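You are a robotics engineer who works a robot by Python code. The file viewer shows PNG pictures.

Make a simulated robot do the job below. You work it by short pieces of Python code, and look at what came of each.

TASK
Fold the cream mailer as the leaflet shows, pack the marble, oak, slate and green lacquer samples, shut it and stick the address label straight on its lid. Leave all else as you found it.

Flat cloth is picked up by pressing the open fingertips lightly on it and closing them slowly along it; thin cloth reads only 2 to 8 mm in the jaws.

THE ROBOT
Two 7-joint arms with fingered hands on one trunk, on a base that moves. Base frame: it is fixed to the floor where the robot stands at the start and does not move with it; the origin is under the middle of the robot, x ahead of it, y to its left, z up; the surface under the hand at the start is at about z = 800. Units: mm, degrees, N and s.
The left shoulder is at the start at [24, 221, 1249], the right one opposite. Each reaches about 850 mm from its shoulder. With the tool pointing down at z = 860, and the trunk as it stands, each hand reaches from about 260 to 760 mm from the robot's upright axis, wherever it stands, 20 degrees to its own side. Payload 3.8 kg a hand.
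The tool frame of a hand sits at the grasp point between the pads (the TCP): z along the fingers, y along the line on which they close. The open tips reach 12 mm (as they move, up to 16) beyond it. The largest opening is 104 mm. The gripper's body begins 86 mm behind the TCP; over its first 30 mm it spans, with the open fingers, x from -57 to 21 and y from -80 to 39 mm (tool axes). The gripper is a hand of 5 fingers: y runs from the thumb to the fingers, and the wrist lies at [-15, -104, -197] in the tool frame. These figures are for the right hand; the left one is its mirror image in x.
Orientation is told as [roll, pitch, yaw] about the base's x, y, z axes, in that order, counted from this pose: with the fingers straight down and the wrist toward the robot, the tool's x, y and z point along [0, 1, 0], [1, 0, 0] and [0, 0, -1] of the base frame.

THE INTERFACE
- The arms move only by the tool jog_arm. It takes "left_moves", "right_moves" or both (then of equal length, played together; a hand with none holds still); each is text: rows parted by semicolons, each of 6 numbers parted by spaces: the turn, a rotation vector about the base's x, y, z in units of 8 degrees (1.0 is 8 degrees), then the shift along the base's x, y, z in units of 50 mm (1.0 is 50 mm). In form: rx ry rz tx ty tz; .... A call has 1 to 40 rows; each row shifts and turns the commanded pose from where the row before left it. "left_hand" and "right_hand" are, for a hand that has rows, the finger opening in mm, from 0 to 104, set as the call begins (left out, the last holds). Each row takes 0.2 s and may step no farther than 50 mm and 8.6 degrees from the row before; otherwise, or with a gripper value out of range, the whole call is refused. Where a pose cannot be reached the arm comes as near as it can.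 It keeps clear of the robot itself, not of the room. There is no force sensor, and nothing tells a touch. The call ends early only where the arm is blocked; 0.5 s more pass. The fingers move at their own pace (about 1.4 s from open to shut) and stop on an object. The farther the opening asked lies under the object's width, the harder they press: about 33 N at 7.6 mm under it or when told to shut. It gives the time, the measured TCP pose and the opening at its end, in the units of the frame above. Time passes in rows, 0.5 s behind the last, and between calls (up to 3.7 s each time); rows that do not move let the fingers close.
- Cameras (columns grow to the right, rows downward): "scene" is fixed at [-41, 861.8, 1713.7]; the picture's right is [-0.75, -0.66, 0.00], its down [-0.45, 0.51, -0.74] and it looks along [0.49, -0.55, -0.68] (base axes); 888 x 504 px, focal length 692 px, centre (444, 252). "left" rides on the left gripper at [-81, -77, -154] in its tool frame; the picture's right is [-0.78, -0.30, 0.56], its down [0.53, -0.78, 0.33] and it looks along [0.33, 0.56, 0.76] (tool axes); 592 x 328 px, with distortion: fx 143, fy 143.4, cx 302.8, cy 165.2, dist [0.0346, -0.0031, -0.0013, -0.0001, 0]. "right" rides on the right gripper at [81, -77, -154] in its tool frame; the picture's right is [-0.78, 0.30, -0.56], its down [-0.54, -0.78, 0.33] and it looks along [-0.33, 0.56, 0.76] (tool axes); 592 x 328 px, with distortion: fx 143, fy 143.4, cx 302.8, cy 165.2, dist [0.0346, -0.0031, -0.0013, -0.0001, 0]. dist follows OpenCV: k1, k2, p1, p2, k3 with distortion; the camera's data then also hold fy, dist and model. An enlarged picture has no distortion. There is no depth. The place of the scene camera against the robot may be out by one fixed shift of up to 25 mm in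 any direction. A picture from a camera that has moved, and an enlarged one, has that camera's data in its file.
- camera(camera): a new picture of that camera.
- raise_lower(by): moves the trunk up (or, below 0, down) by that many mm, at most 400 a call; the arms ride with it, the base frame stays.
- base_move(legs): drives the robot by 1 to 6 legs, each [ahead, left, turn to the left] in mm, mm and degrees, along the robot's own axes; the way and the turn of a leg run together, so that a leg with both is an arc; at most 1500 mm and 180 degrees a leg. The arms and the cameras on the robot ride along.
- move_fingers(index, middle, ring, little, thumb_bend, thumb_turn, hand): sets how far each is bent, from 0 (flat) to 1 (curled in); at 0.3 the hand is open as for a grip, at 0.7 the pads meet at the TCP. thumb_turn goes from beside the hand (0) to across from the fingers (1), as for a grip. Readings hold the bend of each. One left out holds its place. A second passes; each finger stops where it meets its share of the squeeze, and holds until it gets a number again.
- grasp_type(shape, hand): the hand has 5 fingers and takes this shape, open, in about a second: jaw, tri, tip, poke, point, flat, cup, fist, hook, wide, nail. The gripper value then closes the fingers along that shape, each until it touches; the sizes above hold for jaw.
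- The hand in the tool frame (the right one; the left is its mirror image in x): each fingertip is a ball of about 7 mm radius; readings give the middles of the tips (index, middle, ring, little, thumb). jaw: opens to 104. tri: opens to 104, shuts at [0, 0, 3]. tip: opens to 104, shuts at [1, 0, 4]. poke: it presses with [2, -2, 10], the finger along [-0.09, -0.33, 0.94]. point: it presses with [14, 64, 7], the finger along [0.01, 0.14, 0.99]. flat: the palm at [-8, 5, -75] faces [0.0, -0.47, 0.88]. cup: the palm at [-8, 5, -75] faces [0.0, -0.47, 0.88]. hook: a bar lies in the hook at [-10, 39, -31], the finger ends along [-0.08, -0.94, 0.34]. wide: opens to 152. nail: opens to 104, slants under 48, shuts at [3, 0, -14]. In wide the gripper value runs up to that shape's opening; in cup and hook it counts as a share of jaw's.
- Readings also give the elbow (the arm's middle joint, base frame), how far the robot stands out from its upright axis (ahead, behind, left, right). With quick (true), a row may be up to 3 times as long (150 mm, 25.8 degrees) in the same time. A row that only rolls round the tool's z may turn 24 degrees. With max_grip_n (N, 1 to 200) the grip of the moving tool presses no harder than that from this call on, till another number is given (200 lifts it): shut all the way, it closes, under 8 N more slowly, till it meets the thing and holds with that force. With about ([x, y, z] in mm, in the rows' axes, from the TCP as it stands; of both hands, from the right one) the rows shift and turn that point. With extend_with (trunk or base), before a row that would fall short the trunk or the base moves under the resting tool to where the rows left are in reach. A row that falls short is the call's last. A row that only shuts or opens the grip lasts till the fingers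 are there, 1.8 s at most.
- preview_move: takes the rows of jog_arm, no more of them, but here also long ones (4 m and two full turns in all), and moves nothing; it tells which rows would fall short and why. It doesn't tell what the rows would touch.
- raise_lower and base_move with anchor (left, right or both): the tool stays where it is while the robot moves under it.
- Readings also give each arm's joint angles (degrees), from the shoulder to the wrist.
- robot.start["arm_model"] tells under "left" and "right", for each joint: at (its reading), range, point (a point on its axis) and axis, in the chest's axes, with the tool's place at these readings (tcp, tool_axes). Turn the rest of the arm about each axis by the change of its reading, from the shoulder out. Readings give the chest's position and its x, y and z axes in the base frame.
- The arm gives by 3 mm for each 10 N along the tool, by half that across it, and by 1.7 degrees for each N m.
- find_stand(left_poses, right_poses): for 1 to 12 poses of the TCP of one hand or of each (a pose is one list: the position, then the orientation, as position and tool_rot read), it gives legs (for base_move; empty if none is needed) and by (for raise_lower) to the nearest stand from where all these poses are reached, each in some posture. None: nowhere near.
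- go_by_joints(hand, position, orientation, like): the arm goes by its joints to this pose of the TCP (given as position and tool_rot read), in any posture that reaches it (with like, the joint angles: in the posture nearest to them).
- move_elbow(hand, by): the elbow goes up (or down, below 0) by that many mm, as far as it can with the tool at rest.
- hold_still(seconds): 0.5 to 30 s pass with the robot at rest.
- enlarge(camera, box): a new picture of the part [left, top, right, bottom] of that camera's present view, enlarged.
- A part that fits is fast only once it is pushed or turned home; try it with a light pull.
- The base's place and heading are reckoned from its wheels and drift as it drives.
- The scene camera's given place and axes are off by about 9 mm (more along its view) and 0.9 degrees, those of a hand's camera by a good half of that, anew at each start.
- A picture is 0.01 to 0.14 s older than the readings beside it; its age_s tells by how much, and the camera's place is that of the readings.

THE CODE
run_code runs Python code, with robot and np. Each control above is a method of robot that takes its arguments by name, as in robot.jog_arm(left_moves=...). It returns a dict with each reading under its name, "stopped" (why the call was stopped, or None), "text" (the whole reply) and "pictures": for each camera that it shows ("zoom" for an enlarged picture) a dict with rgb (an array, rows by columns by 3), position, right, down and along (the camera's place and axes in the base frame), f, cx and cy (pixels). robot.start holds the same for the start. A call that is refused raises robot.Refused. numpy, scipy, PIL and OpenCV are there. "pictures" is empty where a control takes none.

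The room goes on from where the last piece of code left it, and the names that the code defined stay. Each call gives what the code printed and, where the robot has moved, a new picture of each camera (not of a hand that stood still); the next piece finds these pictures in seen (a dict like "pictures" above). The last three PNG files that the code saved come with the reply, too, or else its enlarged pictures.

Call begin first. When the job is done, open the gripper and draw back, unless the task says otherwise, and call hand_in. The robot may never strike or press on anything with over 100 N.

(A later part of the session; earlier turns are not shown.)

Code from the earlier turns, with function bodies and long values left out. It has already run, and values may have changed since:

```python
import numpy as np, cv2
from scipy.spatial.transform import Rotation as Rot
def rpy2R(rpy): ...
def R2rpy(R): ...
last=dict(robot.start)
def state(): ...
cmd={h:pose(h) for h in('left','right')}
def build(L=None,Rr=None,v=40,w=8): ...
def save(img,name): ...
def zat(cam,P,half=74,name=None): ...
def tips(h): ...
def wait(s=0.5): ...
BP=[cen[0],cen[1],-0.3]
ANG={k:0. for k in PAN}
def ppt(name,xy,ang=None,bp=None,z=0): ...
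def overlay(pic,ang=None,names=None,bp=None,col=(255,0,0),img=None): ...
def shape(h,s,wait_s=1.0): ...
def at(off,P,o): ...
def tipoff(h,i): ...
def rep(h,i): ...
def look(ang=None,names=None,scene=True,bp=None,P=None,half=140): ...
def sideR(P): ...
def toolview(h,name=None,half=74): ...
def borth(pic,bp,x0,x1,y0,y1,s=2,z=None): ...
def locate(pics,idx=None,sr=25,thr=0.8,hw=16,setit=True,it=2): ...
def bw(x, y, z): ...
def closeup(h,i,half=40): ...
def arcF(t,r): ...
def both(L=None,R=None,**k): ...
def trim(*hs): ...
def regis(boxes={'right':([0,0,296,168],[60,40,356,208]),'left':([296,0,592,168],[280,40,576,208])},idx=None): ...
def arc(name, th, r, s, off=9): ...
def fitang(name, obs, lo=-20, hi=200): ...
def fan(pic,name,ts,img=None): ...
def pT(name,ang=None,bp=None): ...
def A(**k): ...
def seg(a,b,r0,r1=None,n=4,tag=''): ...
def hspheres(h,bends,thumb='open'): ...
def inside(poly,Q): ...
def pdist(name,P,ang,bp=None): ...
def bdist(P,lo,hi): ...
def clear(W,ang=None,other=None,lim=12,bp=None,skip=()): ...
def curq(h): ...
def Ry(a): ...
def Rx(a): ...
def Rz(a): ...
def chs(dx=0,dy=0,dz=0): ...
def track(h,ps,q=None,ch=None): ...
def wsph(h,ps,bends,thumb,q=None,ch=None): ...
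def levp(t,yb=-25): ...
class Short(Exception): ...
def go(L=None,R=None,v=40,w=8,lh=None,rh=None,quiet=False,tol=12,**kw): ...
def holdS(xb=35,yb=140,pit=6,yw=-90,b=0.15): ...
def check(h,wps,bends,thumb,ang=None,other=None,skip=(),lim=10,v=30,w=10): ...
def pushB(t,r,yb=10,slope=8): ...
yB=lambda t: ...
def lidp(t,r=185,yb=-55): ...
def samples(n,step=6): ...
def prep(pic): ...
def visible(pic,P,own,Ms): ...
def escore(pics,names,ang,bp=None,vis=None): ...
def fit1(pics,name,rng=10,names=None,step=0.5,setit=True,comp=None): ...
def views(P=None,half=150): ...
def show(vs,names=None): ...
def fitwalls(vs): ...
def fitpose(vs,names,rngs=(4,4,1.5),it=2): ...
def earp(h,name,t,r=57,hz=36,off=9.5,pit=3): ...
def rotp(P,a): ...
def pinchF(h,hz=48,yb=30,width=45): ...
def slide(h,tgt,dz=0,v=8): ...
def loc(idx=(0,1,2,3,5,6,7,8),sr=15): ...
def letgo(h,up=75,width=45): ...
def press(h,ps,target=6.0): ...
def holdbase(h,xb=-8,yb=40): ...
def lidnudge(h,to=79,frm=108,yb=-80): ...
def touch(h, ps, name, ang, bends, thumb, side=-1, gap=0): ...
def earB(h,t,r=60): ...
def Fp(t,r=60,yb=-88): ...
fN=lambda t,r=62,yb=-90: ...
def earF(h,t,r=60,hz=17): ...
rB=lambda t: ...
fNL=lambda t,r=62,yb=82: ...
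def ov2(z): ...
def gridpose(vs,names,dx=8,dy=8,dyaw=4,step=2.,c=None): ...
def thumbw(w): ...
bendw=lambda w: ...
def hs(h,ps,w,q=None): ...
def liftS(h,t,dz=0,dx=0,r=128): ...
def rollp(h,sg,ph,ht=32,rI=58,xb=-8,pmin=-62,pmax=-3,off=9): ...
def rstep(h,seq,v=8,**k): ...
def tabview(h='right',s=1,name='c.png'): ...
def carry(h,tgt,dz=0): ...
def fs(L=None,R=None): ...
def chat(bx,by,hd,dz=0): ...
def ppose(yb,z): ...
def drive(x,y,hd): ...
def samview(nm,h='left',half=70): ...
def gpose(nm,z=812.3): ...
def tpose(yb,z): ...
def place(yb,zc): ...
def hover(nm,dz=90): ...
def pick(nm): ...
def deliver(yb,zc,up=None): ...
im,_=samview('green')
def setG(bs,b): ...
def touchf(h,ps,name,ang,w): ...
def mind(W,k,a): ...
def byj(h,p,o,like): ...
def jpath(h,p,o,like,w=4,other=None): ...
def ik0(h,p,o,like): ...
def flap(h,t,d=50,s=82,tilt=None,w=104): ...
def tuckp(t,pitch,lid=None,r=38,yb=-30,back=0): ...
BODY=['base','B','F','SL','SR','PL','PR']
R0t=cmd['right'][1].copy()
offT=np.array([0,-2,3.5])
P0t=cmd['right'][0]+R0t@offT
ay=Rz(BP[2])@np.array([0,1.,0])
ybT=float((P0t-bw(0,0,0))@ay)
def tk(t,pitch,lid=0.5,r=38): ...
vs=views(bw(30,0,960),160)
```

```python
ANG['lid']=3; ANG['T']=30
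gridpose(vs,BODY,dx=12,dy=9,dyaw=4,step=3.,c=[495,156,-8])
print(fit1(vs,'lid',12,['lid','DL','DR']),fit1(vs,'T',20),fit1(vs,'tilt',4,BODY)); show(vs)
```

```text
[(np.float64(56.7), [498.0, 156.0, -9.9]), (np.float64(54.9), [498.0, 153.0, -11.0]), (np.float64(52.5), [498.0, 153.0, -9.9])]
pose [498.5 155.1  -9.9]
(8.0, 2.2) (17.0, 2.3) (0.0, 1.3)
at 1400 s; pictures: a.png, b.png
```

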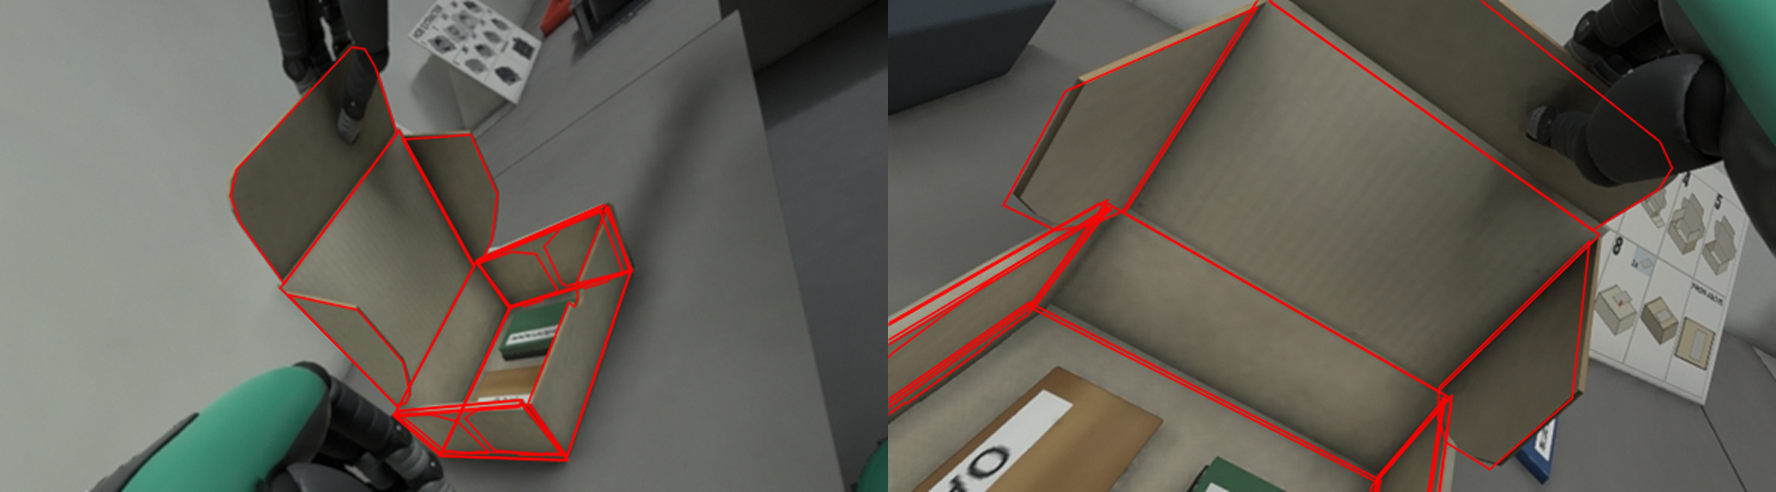

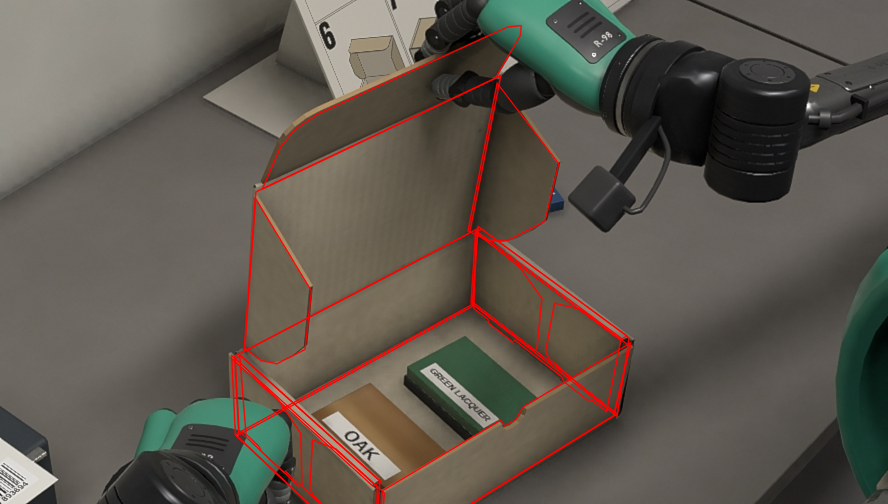

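```python
def loc(name,P,a=None):
    M=pT(name,a); return (np.atleast_2d(P)-M[:3,3])@M[:3,:3]
print(loc('T',tips('right')))
Pc=cmd['right'][0]+cmd['right'][1]@offT; l=loc('T',Pc)[0]; print(l)
ay0=Rz(-5.3)@np.array([0,1.,0])
def tk(t,pitch,lid,tw=5.3,r=l[0]-300,yb=l[1]):
    a=A(T=t,lid=lid); P=ppt('T',[300+r,yb],a,z=-1)[0]
    R=Rz(BP[2])@rpy2R([0,pitch,0])@Rz(-tw)
    return at(offT,P,R)
print(R2rpy(tk(0,-18,0)[1]),R2rpy(Rz(-4.6)@R0t))
for t,p,ld,tw in [(17,-49,8,9),(25,-49,2,8),(38,-52,-3,7)]:
    ps=tk(t,p,ld,tw); print(ps[0],R2rpy(ps[1]))
print(cmd['right'][0],R2rpy(cmd['right'][1]))
```

```text
[[343.9 -25.2  -6.9]
 [341.1 -42.4  -8.2]
 [344.5 -58.6  -8.3]
 [355.5 -75.   -8.2]
 [338.7 -32.2   4.6]]
[341.2 -32.9   0.4]
[ -1.7 -17.9  -4.3] [ -0.  -18.   -4.6]
[ 531.1  116.4 1065.8] [-10.2 -48.2   3.7]
[ 545.1  113.9 1066.4] [ -9.1 -48.4   2.2]
[ 552.8  112.5 1063.2] [ -8.9 -51.5   1.4]
[ 529.8  116.2 1065.3] [ -4.1 -48.8   2.4]
at 1400 s; pictures: none, as the robot has not moved
```

```python
def rebase():
    global Rc,ayc,lc
    Rc=cmd['right'][1].copy(); ayc=Rz(BP[2])@np.array([0,1.,0]); lc=loc('T',cmd['right'][0]+Rc@offT)[0]; print('lc',lc)
def tk(t,dp,lid,dz=0):
    a=A(T=t,lid=lid); P=ppt('T',lc[:2],a,z=-1)[0]+[0,0,dz]
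    return at(offT,P,Rot.from_rotvec(ayc*np.radians(dp)).as_matrix()@Rc)
rebase()
go(R=[tk(25,0,3,-2.5),tk(37,-2,-2,-3),tk(52,-8,-5,-2)],v=8,w=3,quiet=True); wait(0.5); state(); print(last['right_fingertips'])
ANG['T']=52; ANG['lid']=-5
vs=views(bw(30,0,960),160); gridpose(vs,BODY,dx=9,dy=6,dyaw=4,step=3.)
print(fit1(vs,'lid',12,['lid','DL','DR']),fit1(vs,'T',20)); show(vs)
```

```text
lc [341.2 -32.9   0.4]
left [427.1, 394.6, 940.6] [-0.1, -15.4, -59.9] w 3.1 jaw J [0.0, 69.5, -14.8, 111.4, 105.5, -43.7, -55.2] el [60.9, 650.9, 1155.8]
right [549.8, 112.9, 1057.8] [-6.7, -56.2, 4.5] w 0.1 jaw J [45.7, 35.1, -76.2, 115.6, -42.6, -76.1, 84.8] el [222.6, -208.3, 1086.5]
t 1402.0 base [19.5, 155.5, 0.2] chest [-1.1, 155.3, 1269.6] stopped None
[[5.9, 6.0, 3.4], [-11.2, 3.3, 4.3], [-27.1, 2.5, -0.2], [-41.9, 3.4, -11.4], [1.8, -7.2, 1.6]]
[(np.float64(45.3), [507.5, 155.1, -8.7]), (np.float64(43.8), [507.5, 152.1, -8.7]), (np.float64(43.7), [507.5, 149.1, -9.7])]
pose [510.  154.1  -9.6]
(4.5, 2.9) (34.0, 2.2)
at 1402 s; pictures: scene, right, a.png, b.png
```

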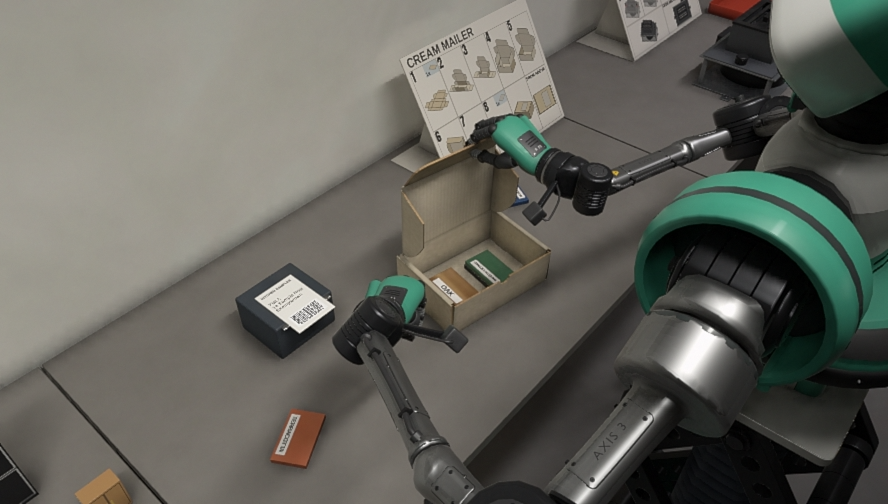

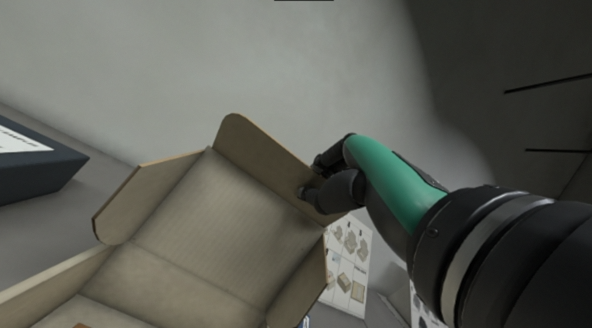

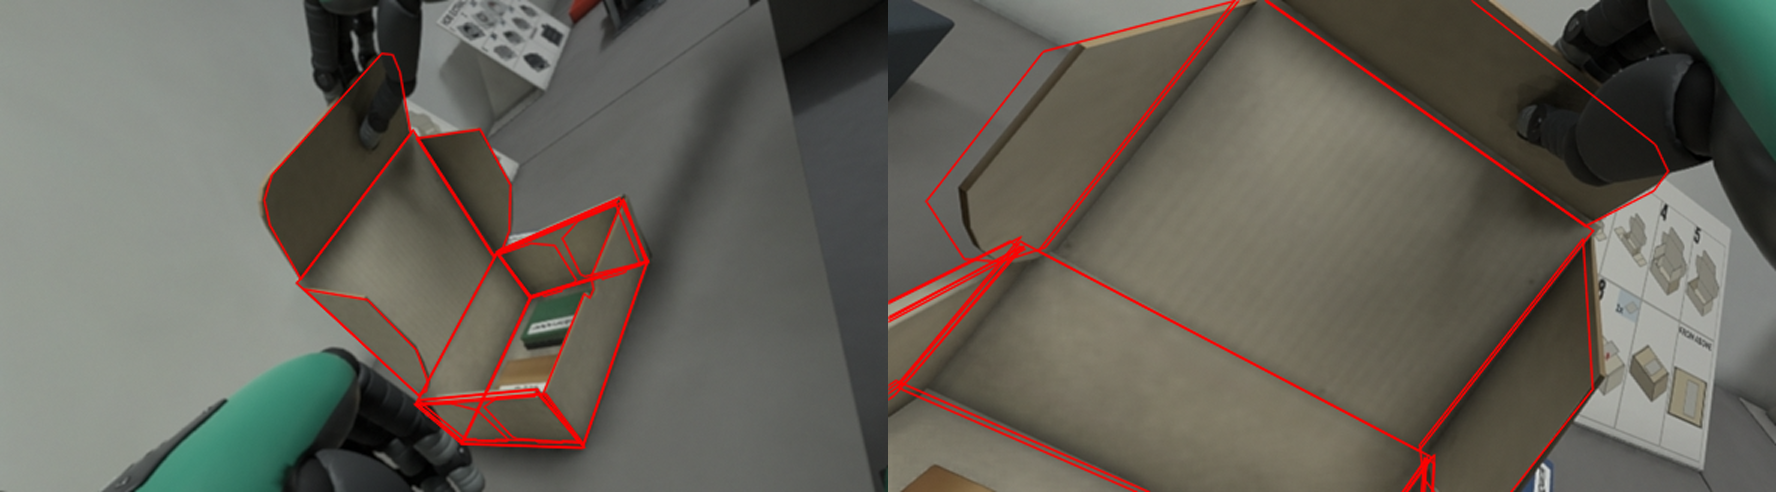

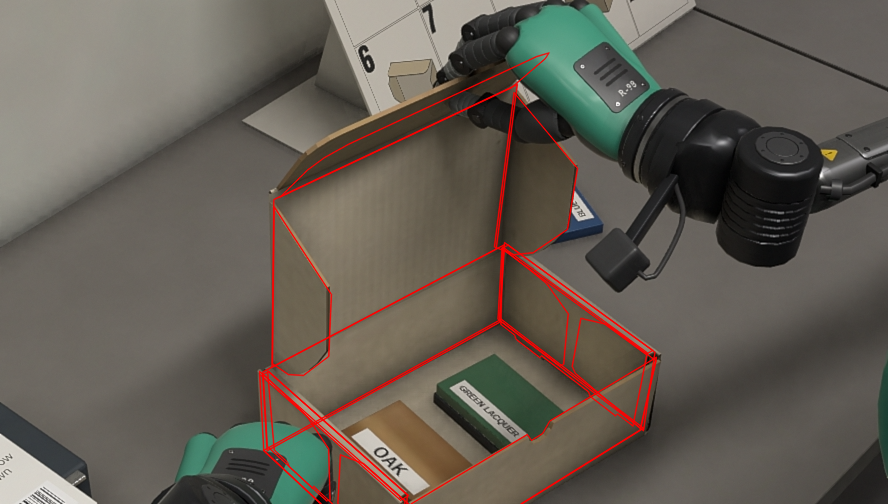

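```python
ANG['T']=33
rebase(); print(loc('T',tips('right')))
wp=[tk(45,-9,2,-3),tk(58,-17,0,-4),tk(72,-25,-2,-4)]
for ps,t in zip(wp,(45,58,72)): print(ps[0],R2rpy(ps[1]),clear(hs('right',ps,2),A(T=t),lim=15,skip=('idxT','midT','rngT','litT','lit','thbT','rng','mid','idx')))
go(R=wp,v=8,w=3,quiet=True); wait(0.5); state(); print(last['right_fingertips'])
ANG['T']=68; ANG['lid']=0
vs=views(bw(30,0,960),160); gridpose(vs,BODY,dx=9,dy=6,dyaw=4,step=3.,c=[BP[0]+5,BP[1],BP[2]])
print(fit1(vs,'lid',12,['lid','DL','DR']),fit1(vs,'T',20)); show(vs)
```

```text
lc [331.  -34.2  -3.2]
[[337.  -27.1 -10.2]
 [334.7 -44.3 -10.6]
 [338.  -60.5 -10.9]
 [348.3 -75.9 -10.3]
 [334.1 -33.1   2.1]]
[ 551.5  112.4 1047.3] [-12.5 -65.2   9.5] T:thb 1
[ 552.6  112.3 1041.3] [-21.3 -72.6  17.6] T:thb -0
[ 554.5  111.9 1035. ] [-40.9 -79.1  36.7] lid:thb 14, T:thb -0
left [427.2, 394.6, 940.7] [-0.1, -15.4, -59.9] w 3.1 jaw J [0.0, 69.4, -14.9, 111.3, 105.5, -43.8, -55.2] el [62.8, 648.4, 1159.9]
right [553.8, 112.0, 1039.4] [-41.0, -79.3, 37.0] w 0.1 jaw J [43.5, 30.3, -85.6, 96.0, -77.6, -80.6, 104.7] el [221.2, -186.8, 1069.7]
t 1404.9 base [19.5, 155.5, 0.2] chest [-1.3, 156.1, 1269.8] stopped None
[[5.9, 6.0, 3.4], [-9.4, 2.0, 3.6], [-26.9, 2.9, -0.4], [-43.0, 2.7, -11.8], [-0.3, -6.4, 2.2]]
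[(np.float64(48.8), [509.0, 148.1, -10.4]), (np.float64(47.5), [509.0, 148.1, -11.5]), (np.float64(45.3), [509.0, 151.1, -10.4])]
pose [509.1 146.6 -10.1]
(-7.0, 1.5) (81.5, 1.5)
at 1405 s; pictures: scene, right, a.png, b.png
```

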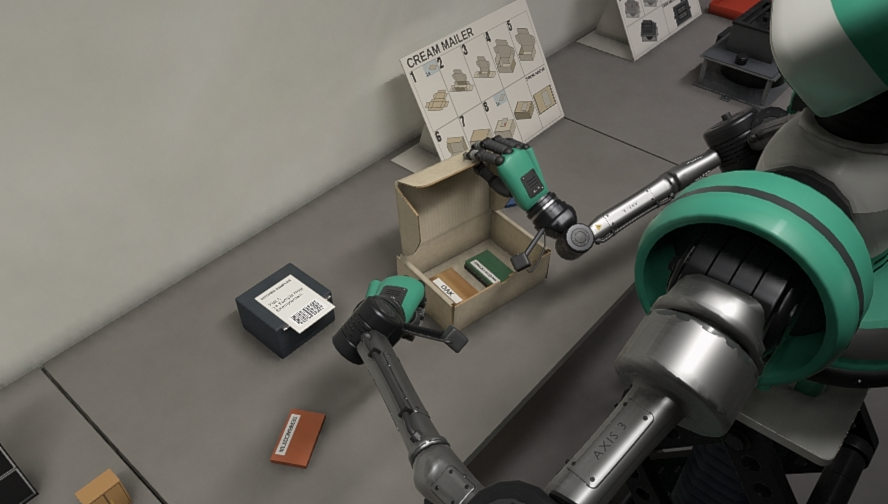

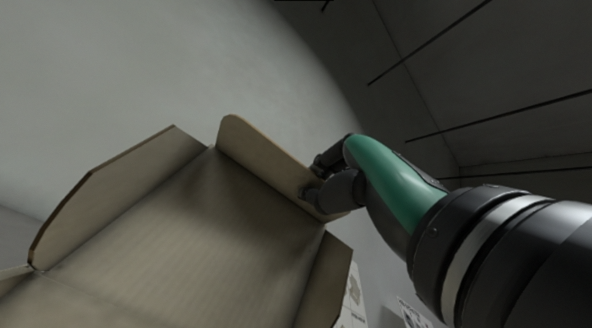

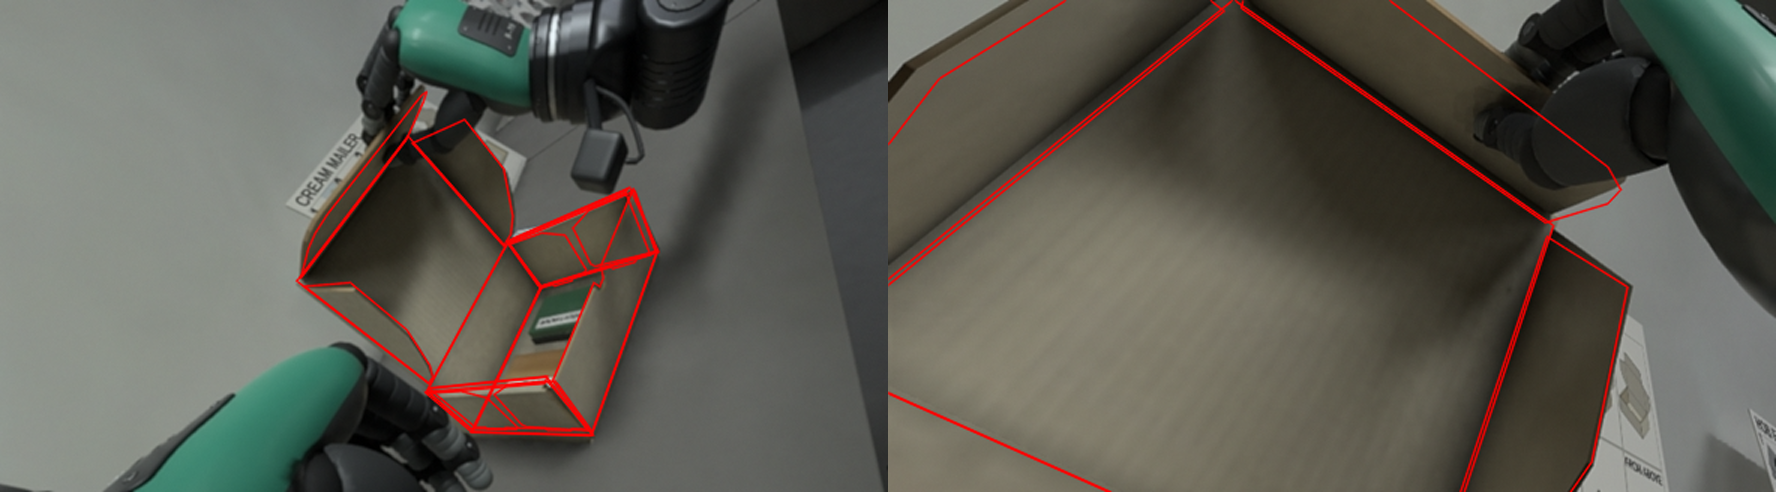

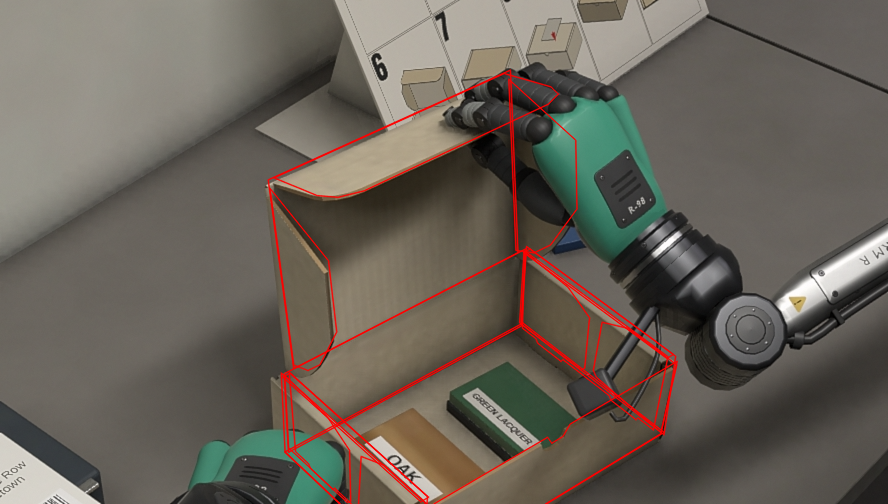

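```python
BP[:]=[510.5,153,-9.8]; ANG['lid']=-5; ANG['T']=72
for v in vs:
    a0=dict(ANG); print(fit1([v],'lid',8,['lid','DL','DR']),fit1([v],'T',12)); ANG.update(a0)
show(vs); print(loc('T',tips('right')))
```

```text
(-2.0, 1.4) (74.5, 1.8)
(-1.5, 1.9) (74.5, 2.3)
(-2.0, 1.9) (70.5, 2.5)
[[342.3 -26.1  -3.3]
 [340.2 -41.7  -2. ]
 [343.4 -59.2  -4.5]
 [353.4 -76.2  -3.8]
 [339.7 -34.    7.8]]
at 1405 s; pictures: a.png, b.png
```

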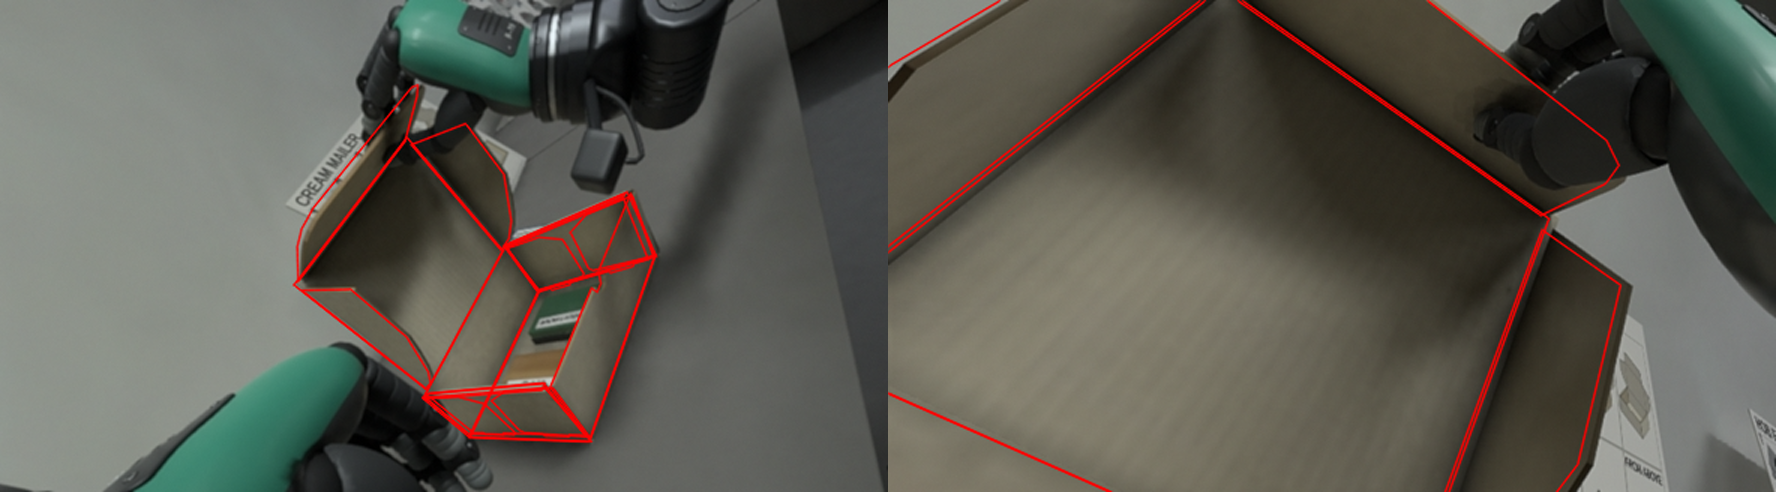

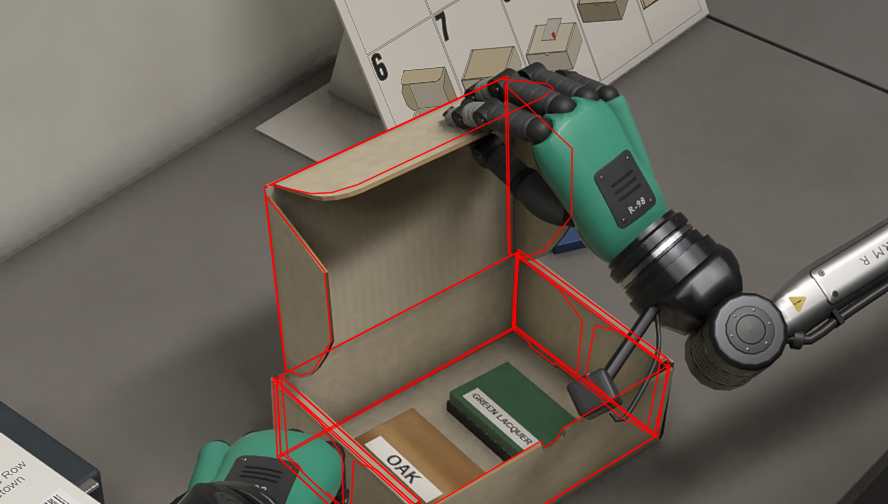

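```python
ANG['lid']=-2; ANG['T']=73
rebase(); lc[0]=336
wp=[tk(85,-7,-3,-3),tk(96,-12,-4,-3),tk(107,-17,-5,-3)]
q=curq('right')
for ps,t in zip(wp,(85,96,107)):
    q,e,m=track('right',[ps],q)[0]
    print(ps[0],q,round(m),clear(hs('right',ps,2,q),A(T=t),lim=45,skip=('idxT','midT','rngT','litT','lit','thbT','rng','mid','idx','thb')))
print(cmd['right'][0])
```

```text
lc [330.2 -32.9   2.4]
[ 550.9  112.6 1029.9] [ 35.9  26.8 -78.5  88.6 -91.9 -78.8 109.4] 36 F:wrist 43, T:thenar 25
[ 552.9  112.2 1023.1] [  33.3   23.7  -75.4   81.6 -100.5  -79.6  114.3] 35 F:wrist 20, T:thenar 20, SR:wrist 31, PR:wrist 30, IR:wrist 30, EFR:wrist 28
[ 556.   111.7 1016.4] [  33.5   20.5  -75.    73.5 -106.3  -82.9  119.1] 32 F:wrist -3, T:thenar 17, SR:wrist 12, PR:wrist 10, IR:wrist 10, EFR:wrist 9, DR:palm 44, table:wrist 42
[ 554.5  111.9 1035. ]
at 1405 s; pictures: none, as the robot has not moved
```

```python
wp=[tk(85,-4,-3,-3),tk(96,-7,-5,-3),tk(106,-9,-6,-3)]
q=curq('right')
for ps,t in zip(wp,(85,96,107)):
    q,e,m=track('right',[ps],q)[0]
    print(ps[0],q,round(m),clear(hs('right',ps,2,q),A(T=t),lim=30,skip=('idxT','midT','rngT','litT','lit','thbT','rng','mid','idx','thb')))
go(R=wp,v=6,w=3,quiet=True); wait(0.5); state(); print(last['right_fingertips'])
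ANG['T']=100; ANG['lid']=-4
vs=views(bw(30,0,960),160)
for v in vs:
    a0=dict(ANG); print(fit1([v],'lid',8,['lid','DL','DR']),fit1([v],'T',14)); ANG.update(a0)
print(fit1(vs,'lid',8,['lid','DL','DR']),fit1(vs,'T',14)); show(vs)
```

```text
[ 551.   112.5 1030.1] [ 35.7  27.8 -77.9  91.4 -88.7 -77.2 107.3] 38 T:thenar 23
[ 555.6  111.8 1023.9] [ 32.6  25.4 -74.   86.5 -95.6 -76.  111. ] 39 T:thenar 16
[ 558.6  111.2 1017.8] [ 31.5  23.6 -72.5  82.6 -99.6 -76.2 113.8] 39 F:wrist 23, T:thenar 10
left [427.2, 394.6, 940.7] [-0.1, -15.4, -59.9] w 3.1 jaw J [0.0, 69.4, -14.9, 111.3, 105.5, -43.8, -55.2] el [62.8, 648.4, 1159.9]
right [557.8, 111.7, 1022.3] [-97.9, -82.0, 93.0] w 0.1 jaw J [43.2, 25.7, -88.2, 83.3, -87.7, -85.7, 112.8] el [225.2, -162.9, 1060.3]
t 1407.1 base [19.5, 155.5, 0.2] chest [-1.2, 156.2, 1269.8] stopped None
[[6.1, 5.1, 2.7], [-10.2, 2.7, 4.6], [-27.1, 1.9, 0.3], [-41.2, 1.9, -13.6], [0.2, -6.2, 2.2]]
(-4.0, 1.3) (101.5, 2.0)
(-4.5, 1.8) (102.5, 2.6)
(-5.0, 1.7) (99.0, 2.3)
(-4.5, 1.4) (102.5, 1.8)
at 1407 s; pictures: scene, right, a.png, b.png
```

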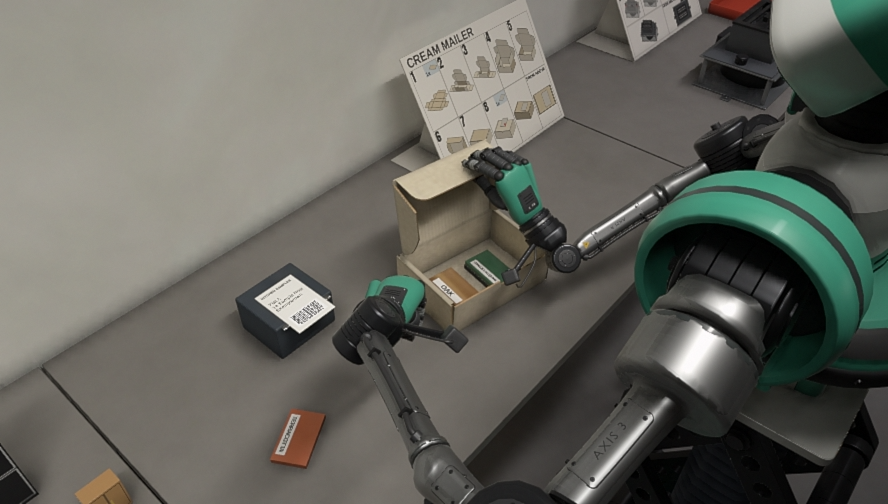

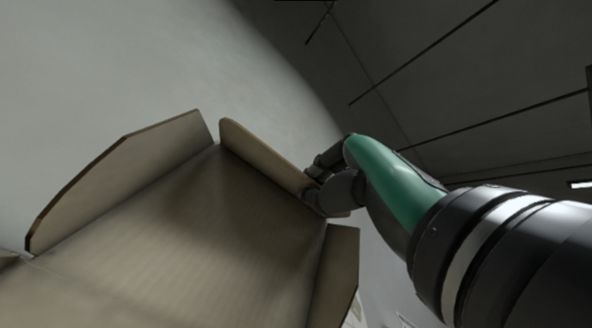

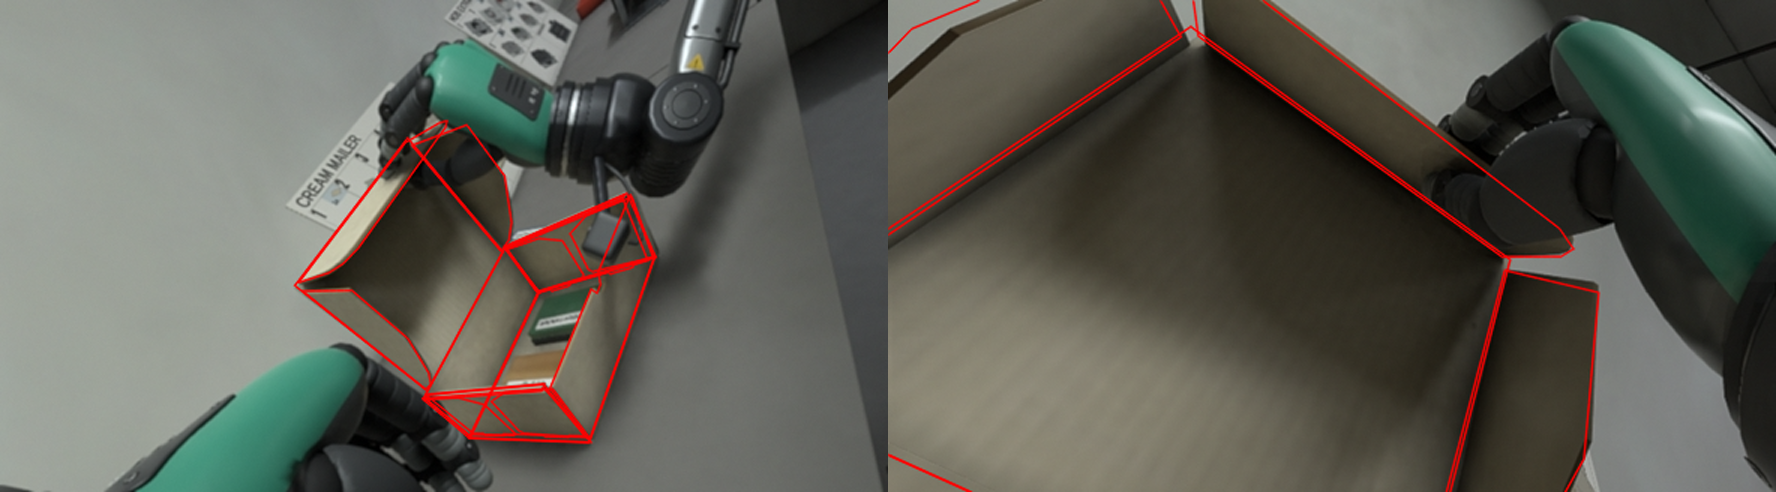

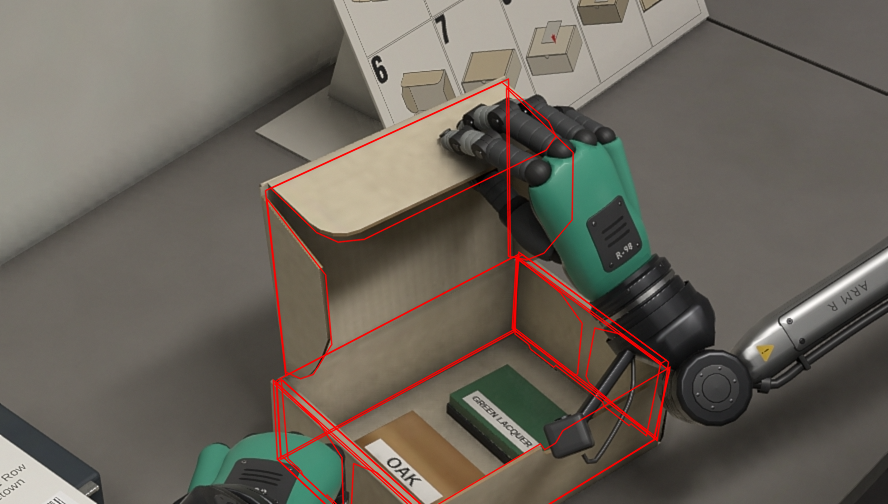

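```python
go(R=[tk(112,-10,-7,-3)],v=6,w=3,quiet=True); wait(0.5)
vs=views(bw(30,0,960),160); ANG['T']=107; print(fit1(vs,'lid',8,['lid','DL','DR']),fit1(vs,'T',10))
go(R=[tk(96,-4,-5,-1),tk(82,3,-3,0),tk(70,10,-2,0)],v=10,w=4,quiet=True)
go(R=[cmd['right']],rh=40,quiet=True); wait(0.6)
p,Rr=cmd['right']
go(R=[(p-Rr[:,2]*70,Rr)],v=20,quiet=True); wait(0.6); state()
ANG['T']=68; ANG['lid']=-2
vs=views(bw(30,0,960),160); gridpose(vs,BODY,dx=6,dy=6,dyaw=3,step=3.)
print(fit1(vs,'lid',8,['lid','DL','DR']),fit1(vs,'T',14)); show(vs)
```

```text
(-6.0, 1.4) (106.0, 1.8)
left [427.9, 395.2, 940.7] [-0.2, -15.4, -59.9] w 3.1 jaw J [0.0, 69.4, -14.8, 111.3, 105.5, -43.7, -55.2] el [62.8, 648.4, 1159.9]
right [483.4, 118.0, 1066.6] [-17.1, -70.6, 13.5] w 39.8 jaw J [39.8, 35.6, -84.4, 118.5, -67.9, -84.2, 88.6] el [200.9, -208.5, 1068.5]
t 1414.0 base [19.4, 155.5, 0.2] chest [-0.2, 155.1, 1269.9] stopped None
[(np.float64(52.0), [510.5, 147.0, -10.7]), (np.float64(51.9), [510.5, 153.0, -10.7]), (np.float64(51.3), [510.5, 153.0, -9.7])]
pose [509.2 148.  -10.6]
(-2.5, 1.4) (76.0, 2.3)
at 1414 s; pictures: scene, right, a.png, b.png
```

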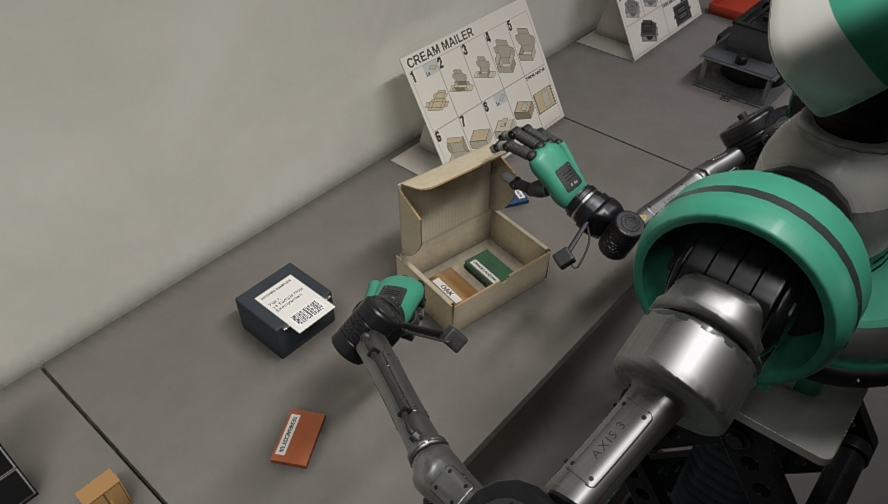

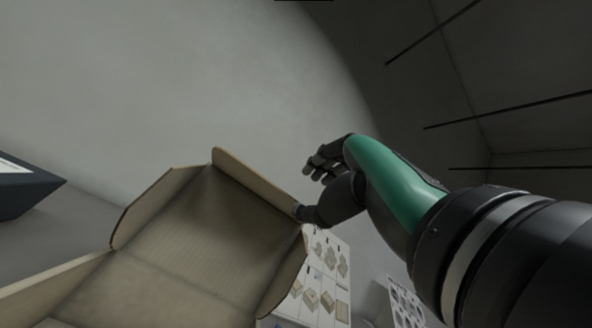

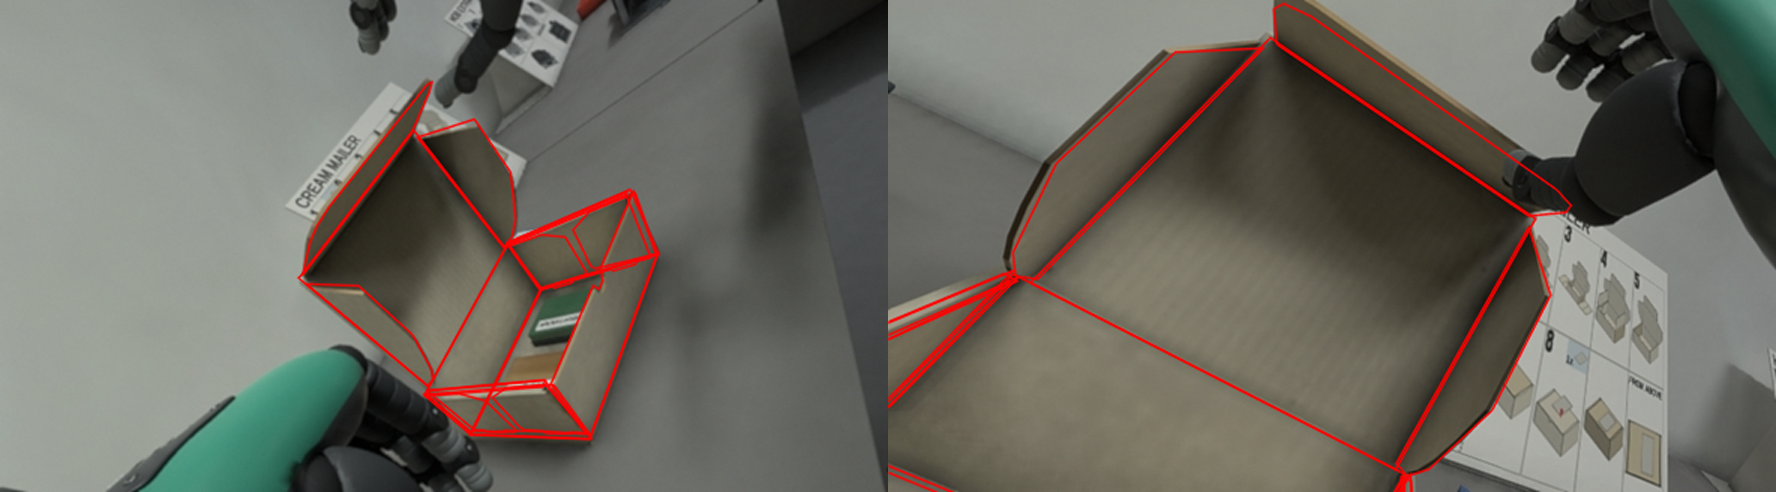

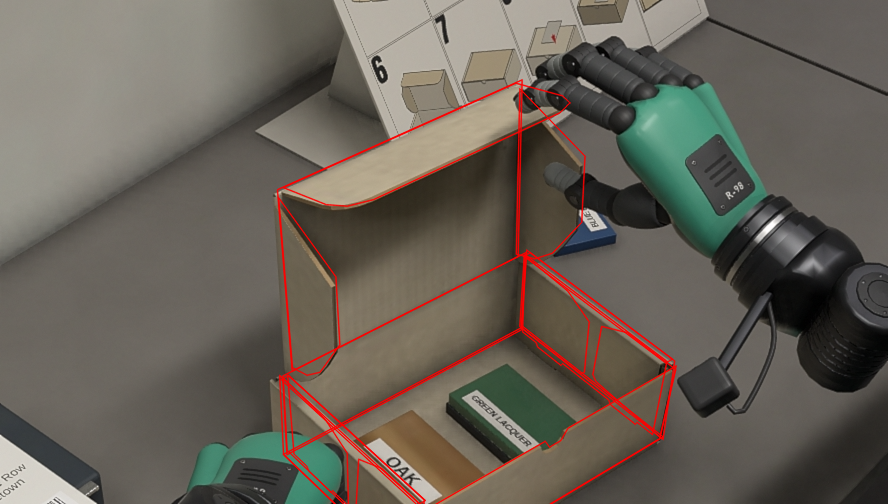

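```python
BP[:]=[510,151,-10.2]; ANG['T']=75
Rb=lambda pitch,yaw=0: Rz(BP[2]+yaw)@rpy2R([0,pitch,0])
wp=[(bw(-40,-25,1100),Rb(-55,6)),(bw(10,10,1115),Rb(-20,3))]
check('right',wp,bendw(40),thumbw(40),lim=15); print(track('right',build(None,wp)['right'])[-1])
go(R=wp,quiet=True); shape('right','tri',0.5); state(); print(last['right_fingertips'])
vs=views(bw(20,0,930),130)
for y0 in (147,153):
    BP[:]=[510,y0,-10.2]; fitpose(vs,BODY+['lid','T'],rngs=(3,3,1.5),it=2); print(escore(vs,BODY+['lid','T'],ANG)[0])
print(fit1(vs,'lid',4,['lid','T']),fit1(vs,'T',8),fit1(vs,'DL',8),fit1(vs,'DR',8)); show(vs)
```

```text
(array([ 34.3,  -4. , -39.2, 113.6, -23.6, -99.6,  37. ]), np.float64(3.0693642214190767e-13), np.float64(15.438401060495963))
left [427.9, 395.2, 940.7] [-0.2, -15.4, -59.9] w 3.1 jaw J [0.0, 69.5, -14.8, 111.4, 105.6, -43.7, -55.2] el [60.4, 650.4, 1159.3]
right [521.4, 157.3, 1114.7] [0.1, -19.4, -7.2] w 102.1 tri J [49.2, 10.7, -51.1, 113.7, -4.5, -104.6, 55.2] el [267.7, -94.5, 1081.9]
t 1417.5 base [19.5, 155.5, 0.2] chest [-0.1, 155.0, 1269.0] stopped None
[[7.8, 57.9, 3.0], [-9.4, 58.7, 4.9], [-24.8, -6.6, -56.6], [-35.3, -7.7, -60.8], [1.2, -60.0, 1.7]]
pose [509.2 149.4 -10.7]
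123.28960040108316
pose [510.2 153.  -10.3]
130.08716194782778
(-2.0, 1.9) (75.5, 2.3) (88.0, 1.5) (88.0, 1.3)
at 1418 s; pictures: scene, right, a.png, b.png
```

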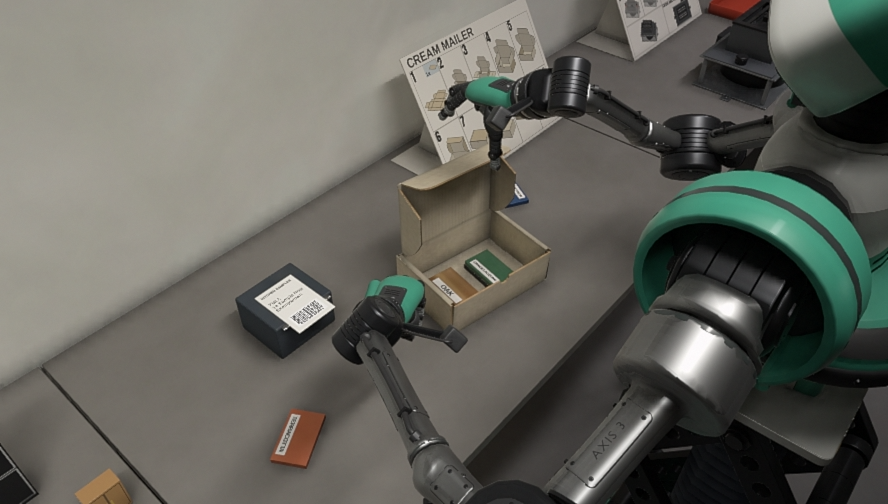

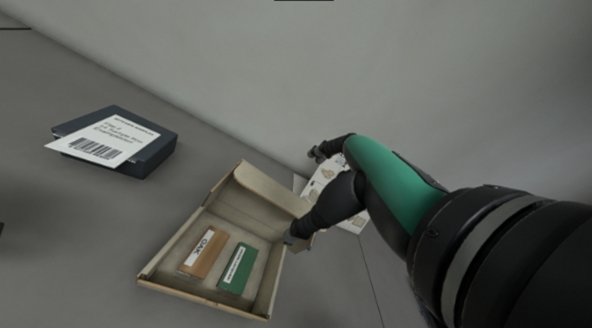

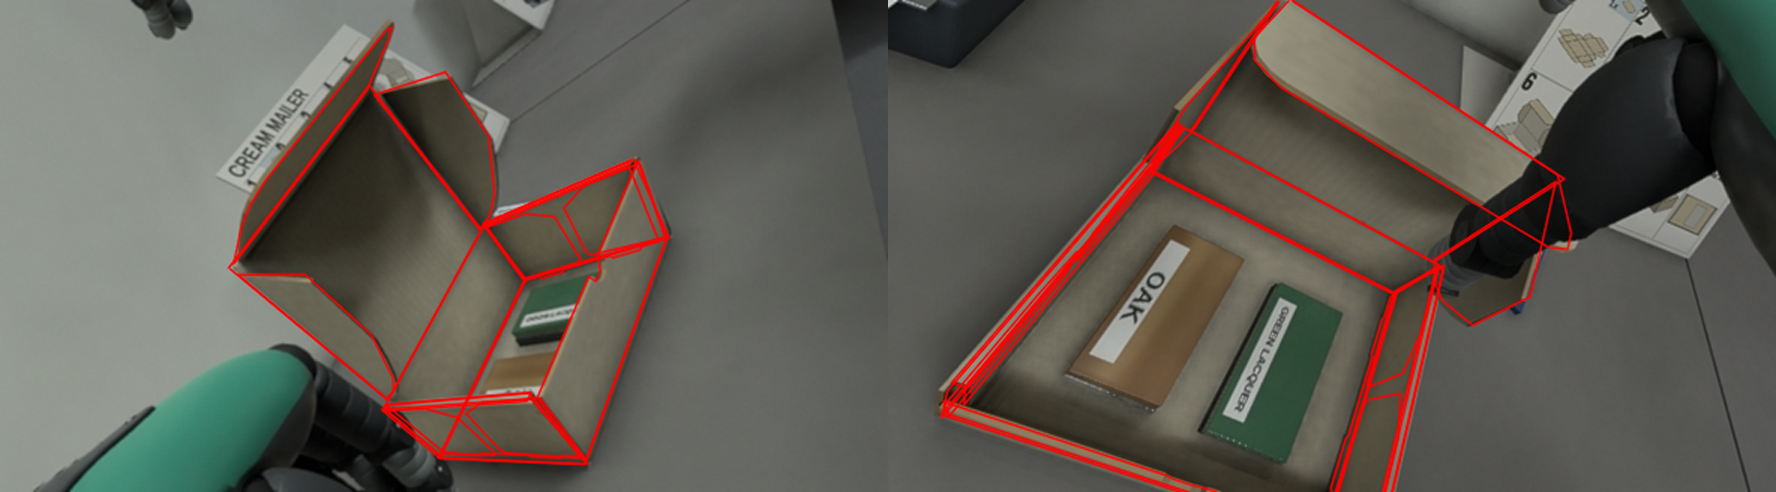

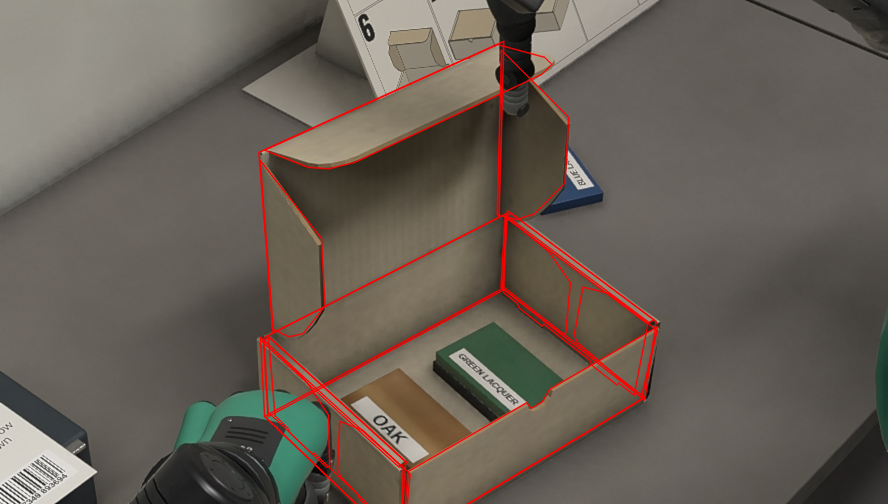

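```python
shape('right','jaw',0.3)
go(R=[(bw(45,24,1100),Rb(-12,0))],quiet=True); wait(0.5)
v=zat('right',bw(35,102,960),half=55)
im=cv2.resize(v['rgb'],None,fx=2,fy=2,interpolation=cv2.INTER_CUBIC); save(im,'a.png')
im2=cv2.resize(overlay(v,A(DL=90),['DL','PL','lid']),None,fx=2,fy=2,interpolation=cv2.INTER_CUBIC); save(im2,'b.png')
print(Rz(-BP[2])@(v['position']-bw(0,0,0)))
```

```text
Traceback (most recent call last):
  File "code216", line 1, in <module>
    shape('right','jaw',0.3)
    ~~~~~^^^^^^^^^^^^^^^^^^^
  File "code21", line 9, in shape
    if wait_s: wait(wait_s)
               ~~~~^^^^^^^^
  File "code13", line 4, in wait
    def wait(s=0.5): return upd(robot.hold_still(seconds=s))
                                ~~~~~~~~~~~~~~~~^^^^^^^^^^^
Refused: 0.3 is not a number from 0.5 to 30
at 1418 s; pictures: scene
```

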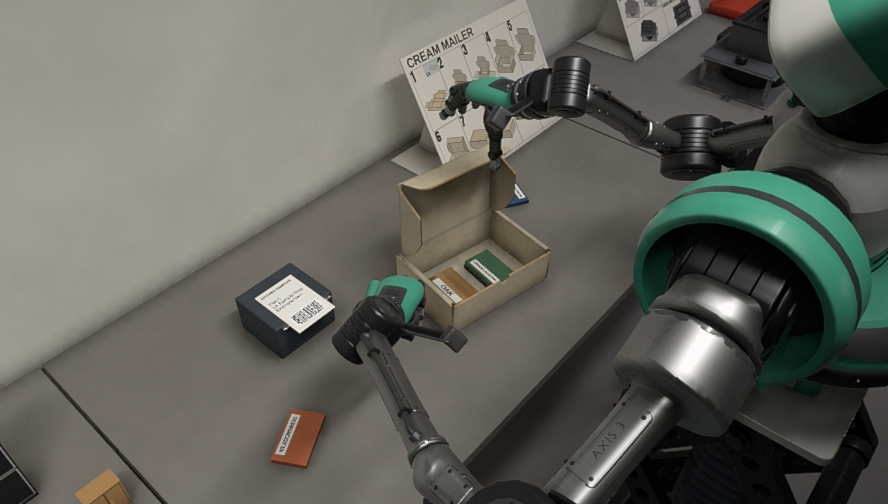

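```python
wait(0.5)
go(R=[(bw(45,24,1100),Rb(-12,0))],quiet=True); wait(0.5)
v=zat('right',bw(35,102,960),half=55)
im=cv2.resize(v['rgb'],None,fx=2,fy=2,interpolation=cv2.INTER_CUBIC); save(im,'a.png')
im2=cv2.resize(overlay(v,A(DL=90),['DL','PL','lid']),None,fx=2,fy=2,interpolation=cv2.INTER_CUBIC); save(im2,'b.png')
print(Rz(-BP[2])@(v['position']-bw(0,0,0))); state()
```

```text
[ -62.6  105.2 1233. ]
left [428.0, 395.4, 940.6] [-0.2, -15.4, -59.9] w 3.1 jaw J [0.0, 69.5, -14.8, 111.4, 105.6, -43.7, -55.2] el [60.4, 650.4, 1159.3]
right [561.1, 169.5, 1099.9] [0.1, -11.7, -10.5] w 103.8 jaw J [52.9, 4.3, -47.4, 98.8, -0.7, -103.3, 54.3] el [281.5, -63.0, 1098.0]
t 1420.4 base [19.5, 155.5, 0.2] chest [-0.0, 155.2, 1269.0] stopped None
at 1420 s; pictures: scene, right, a.png, b.png
```

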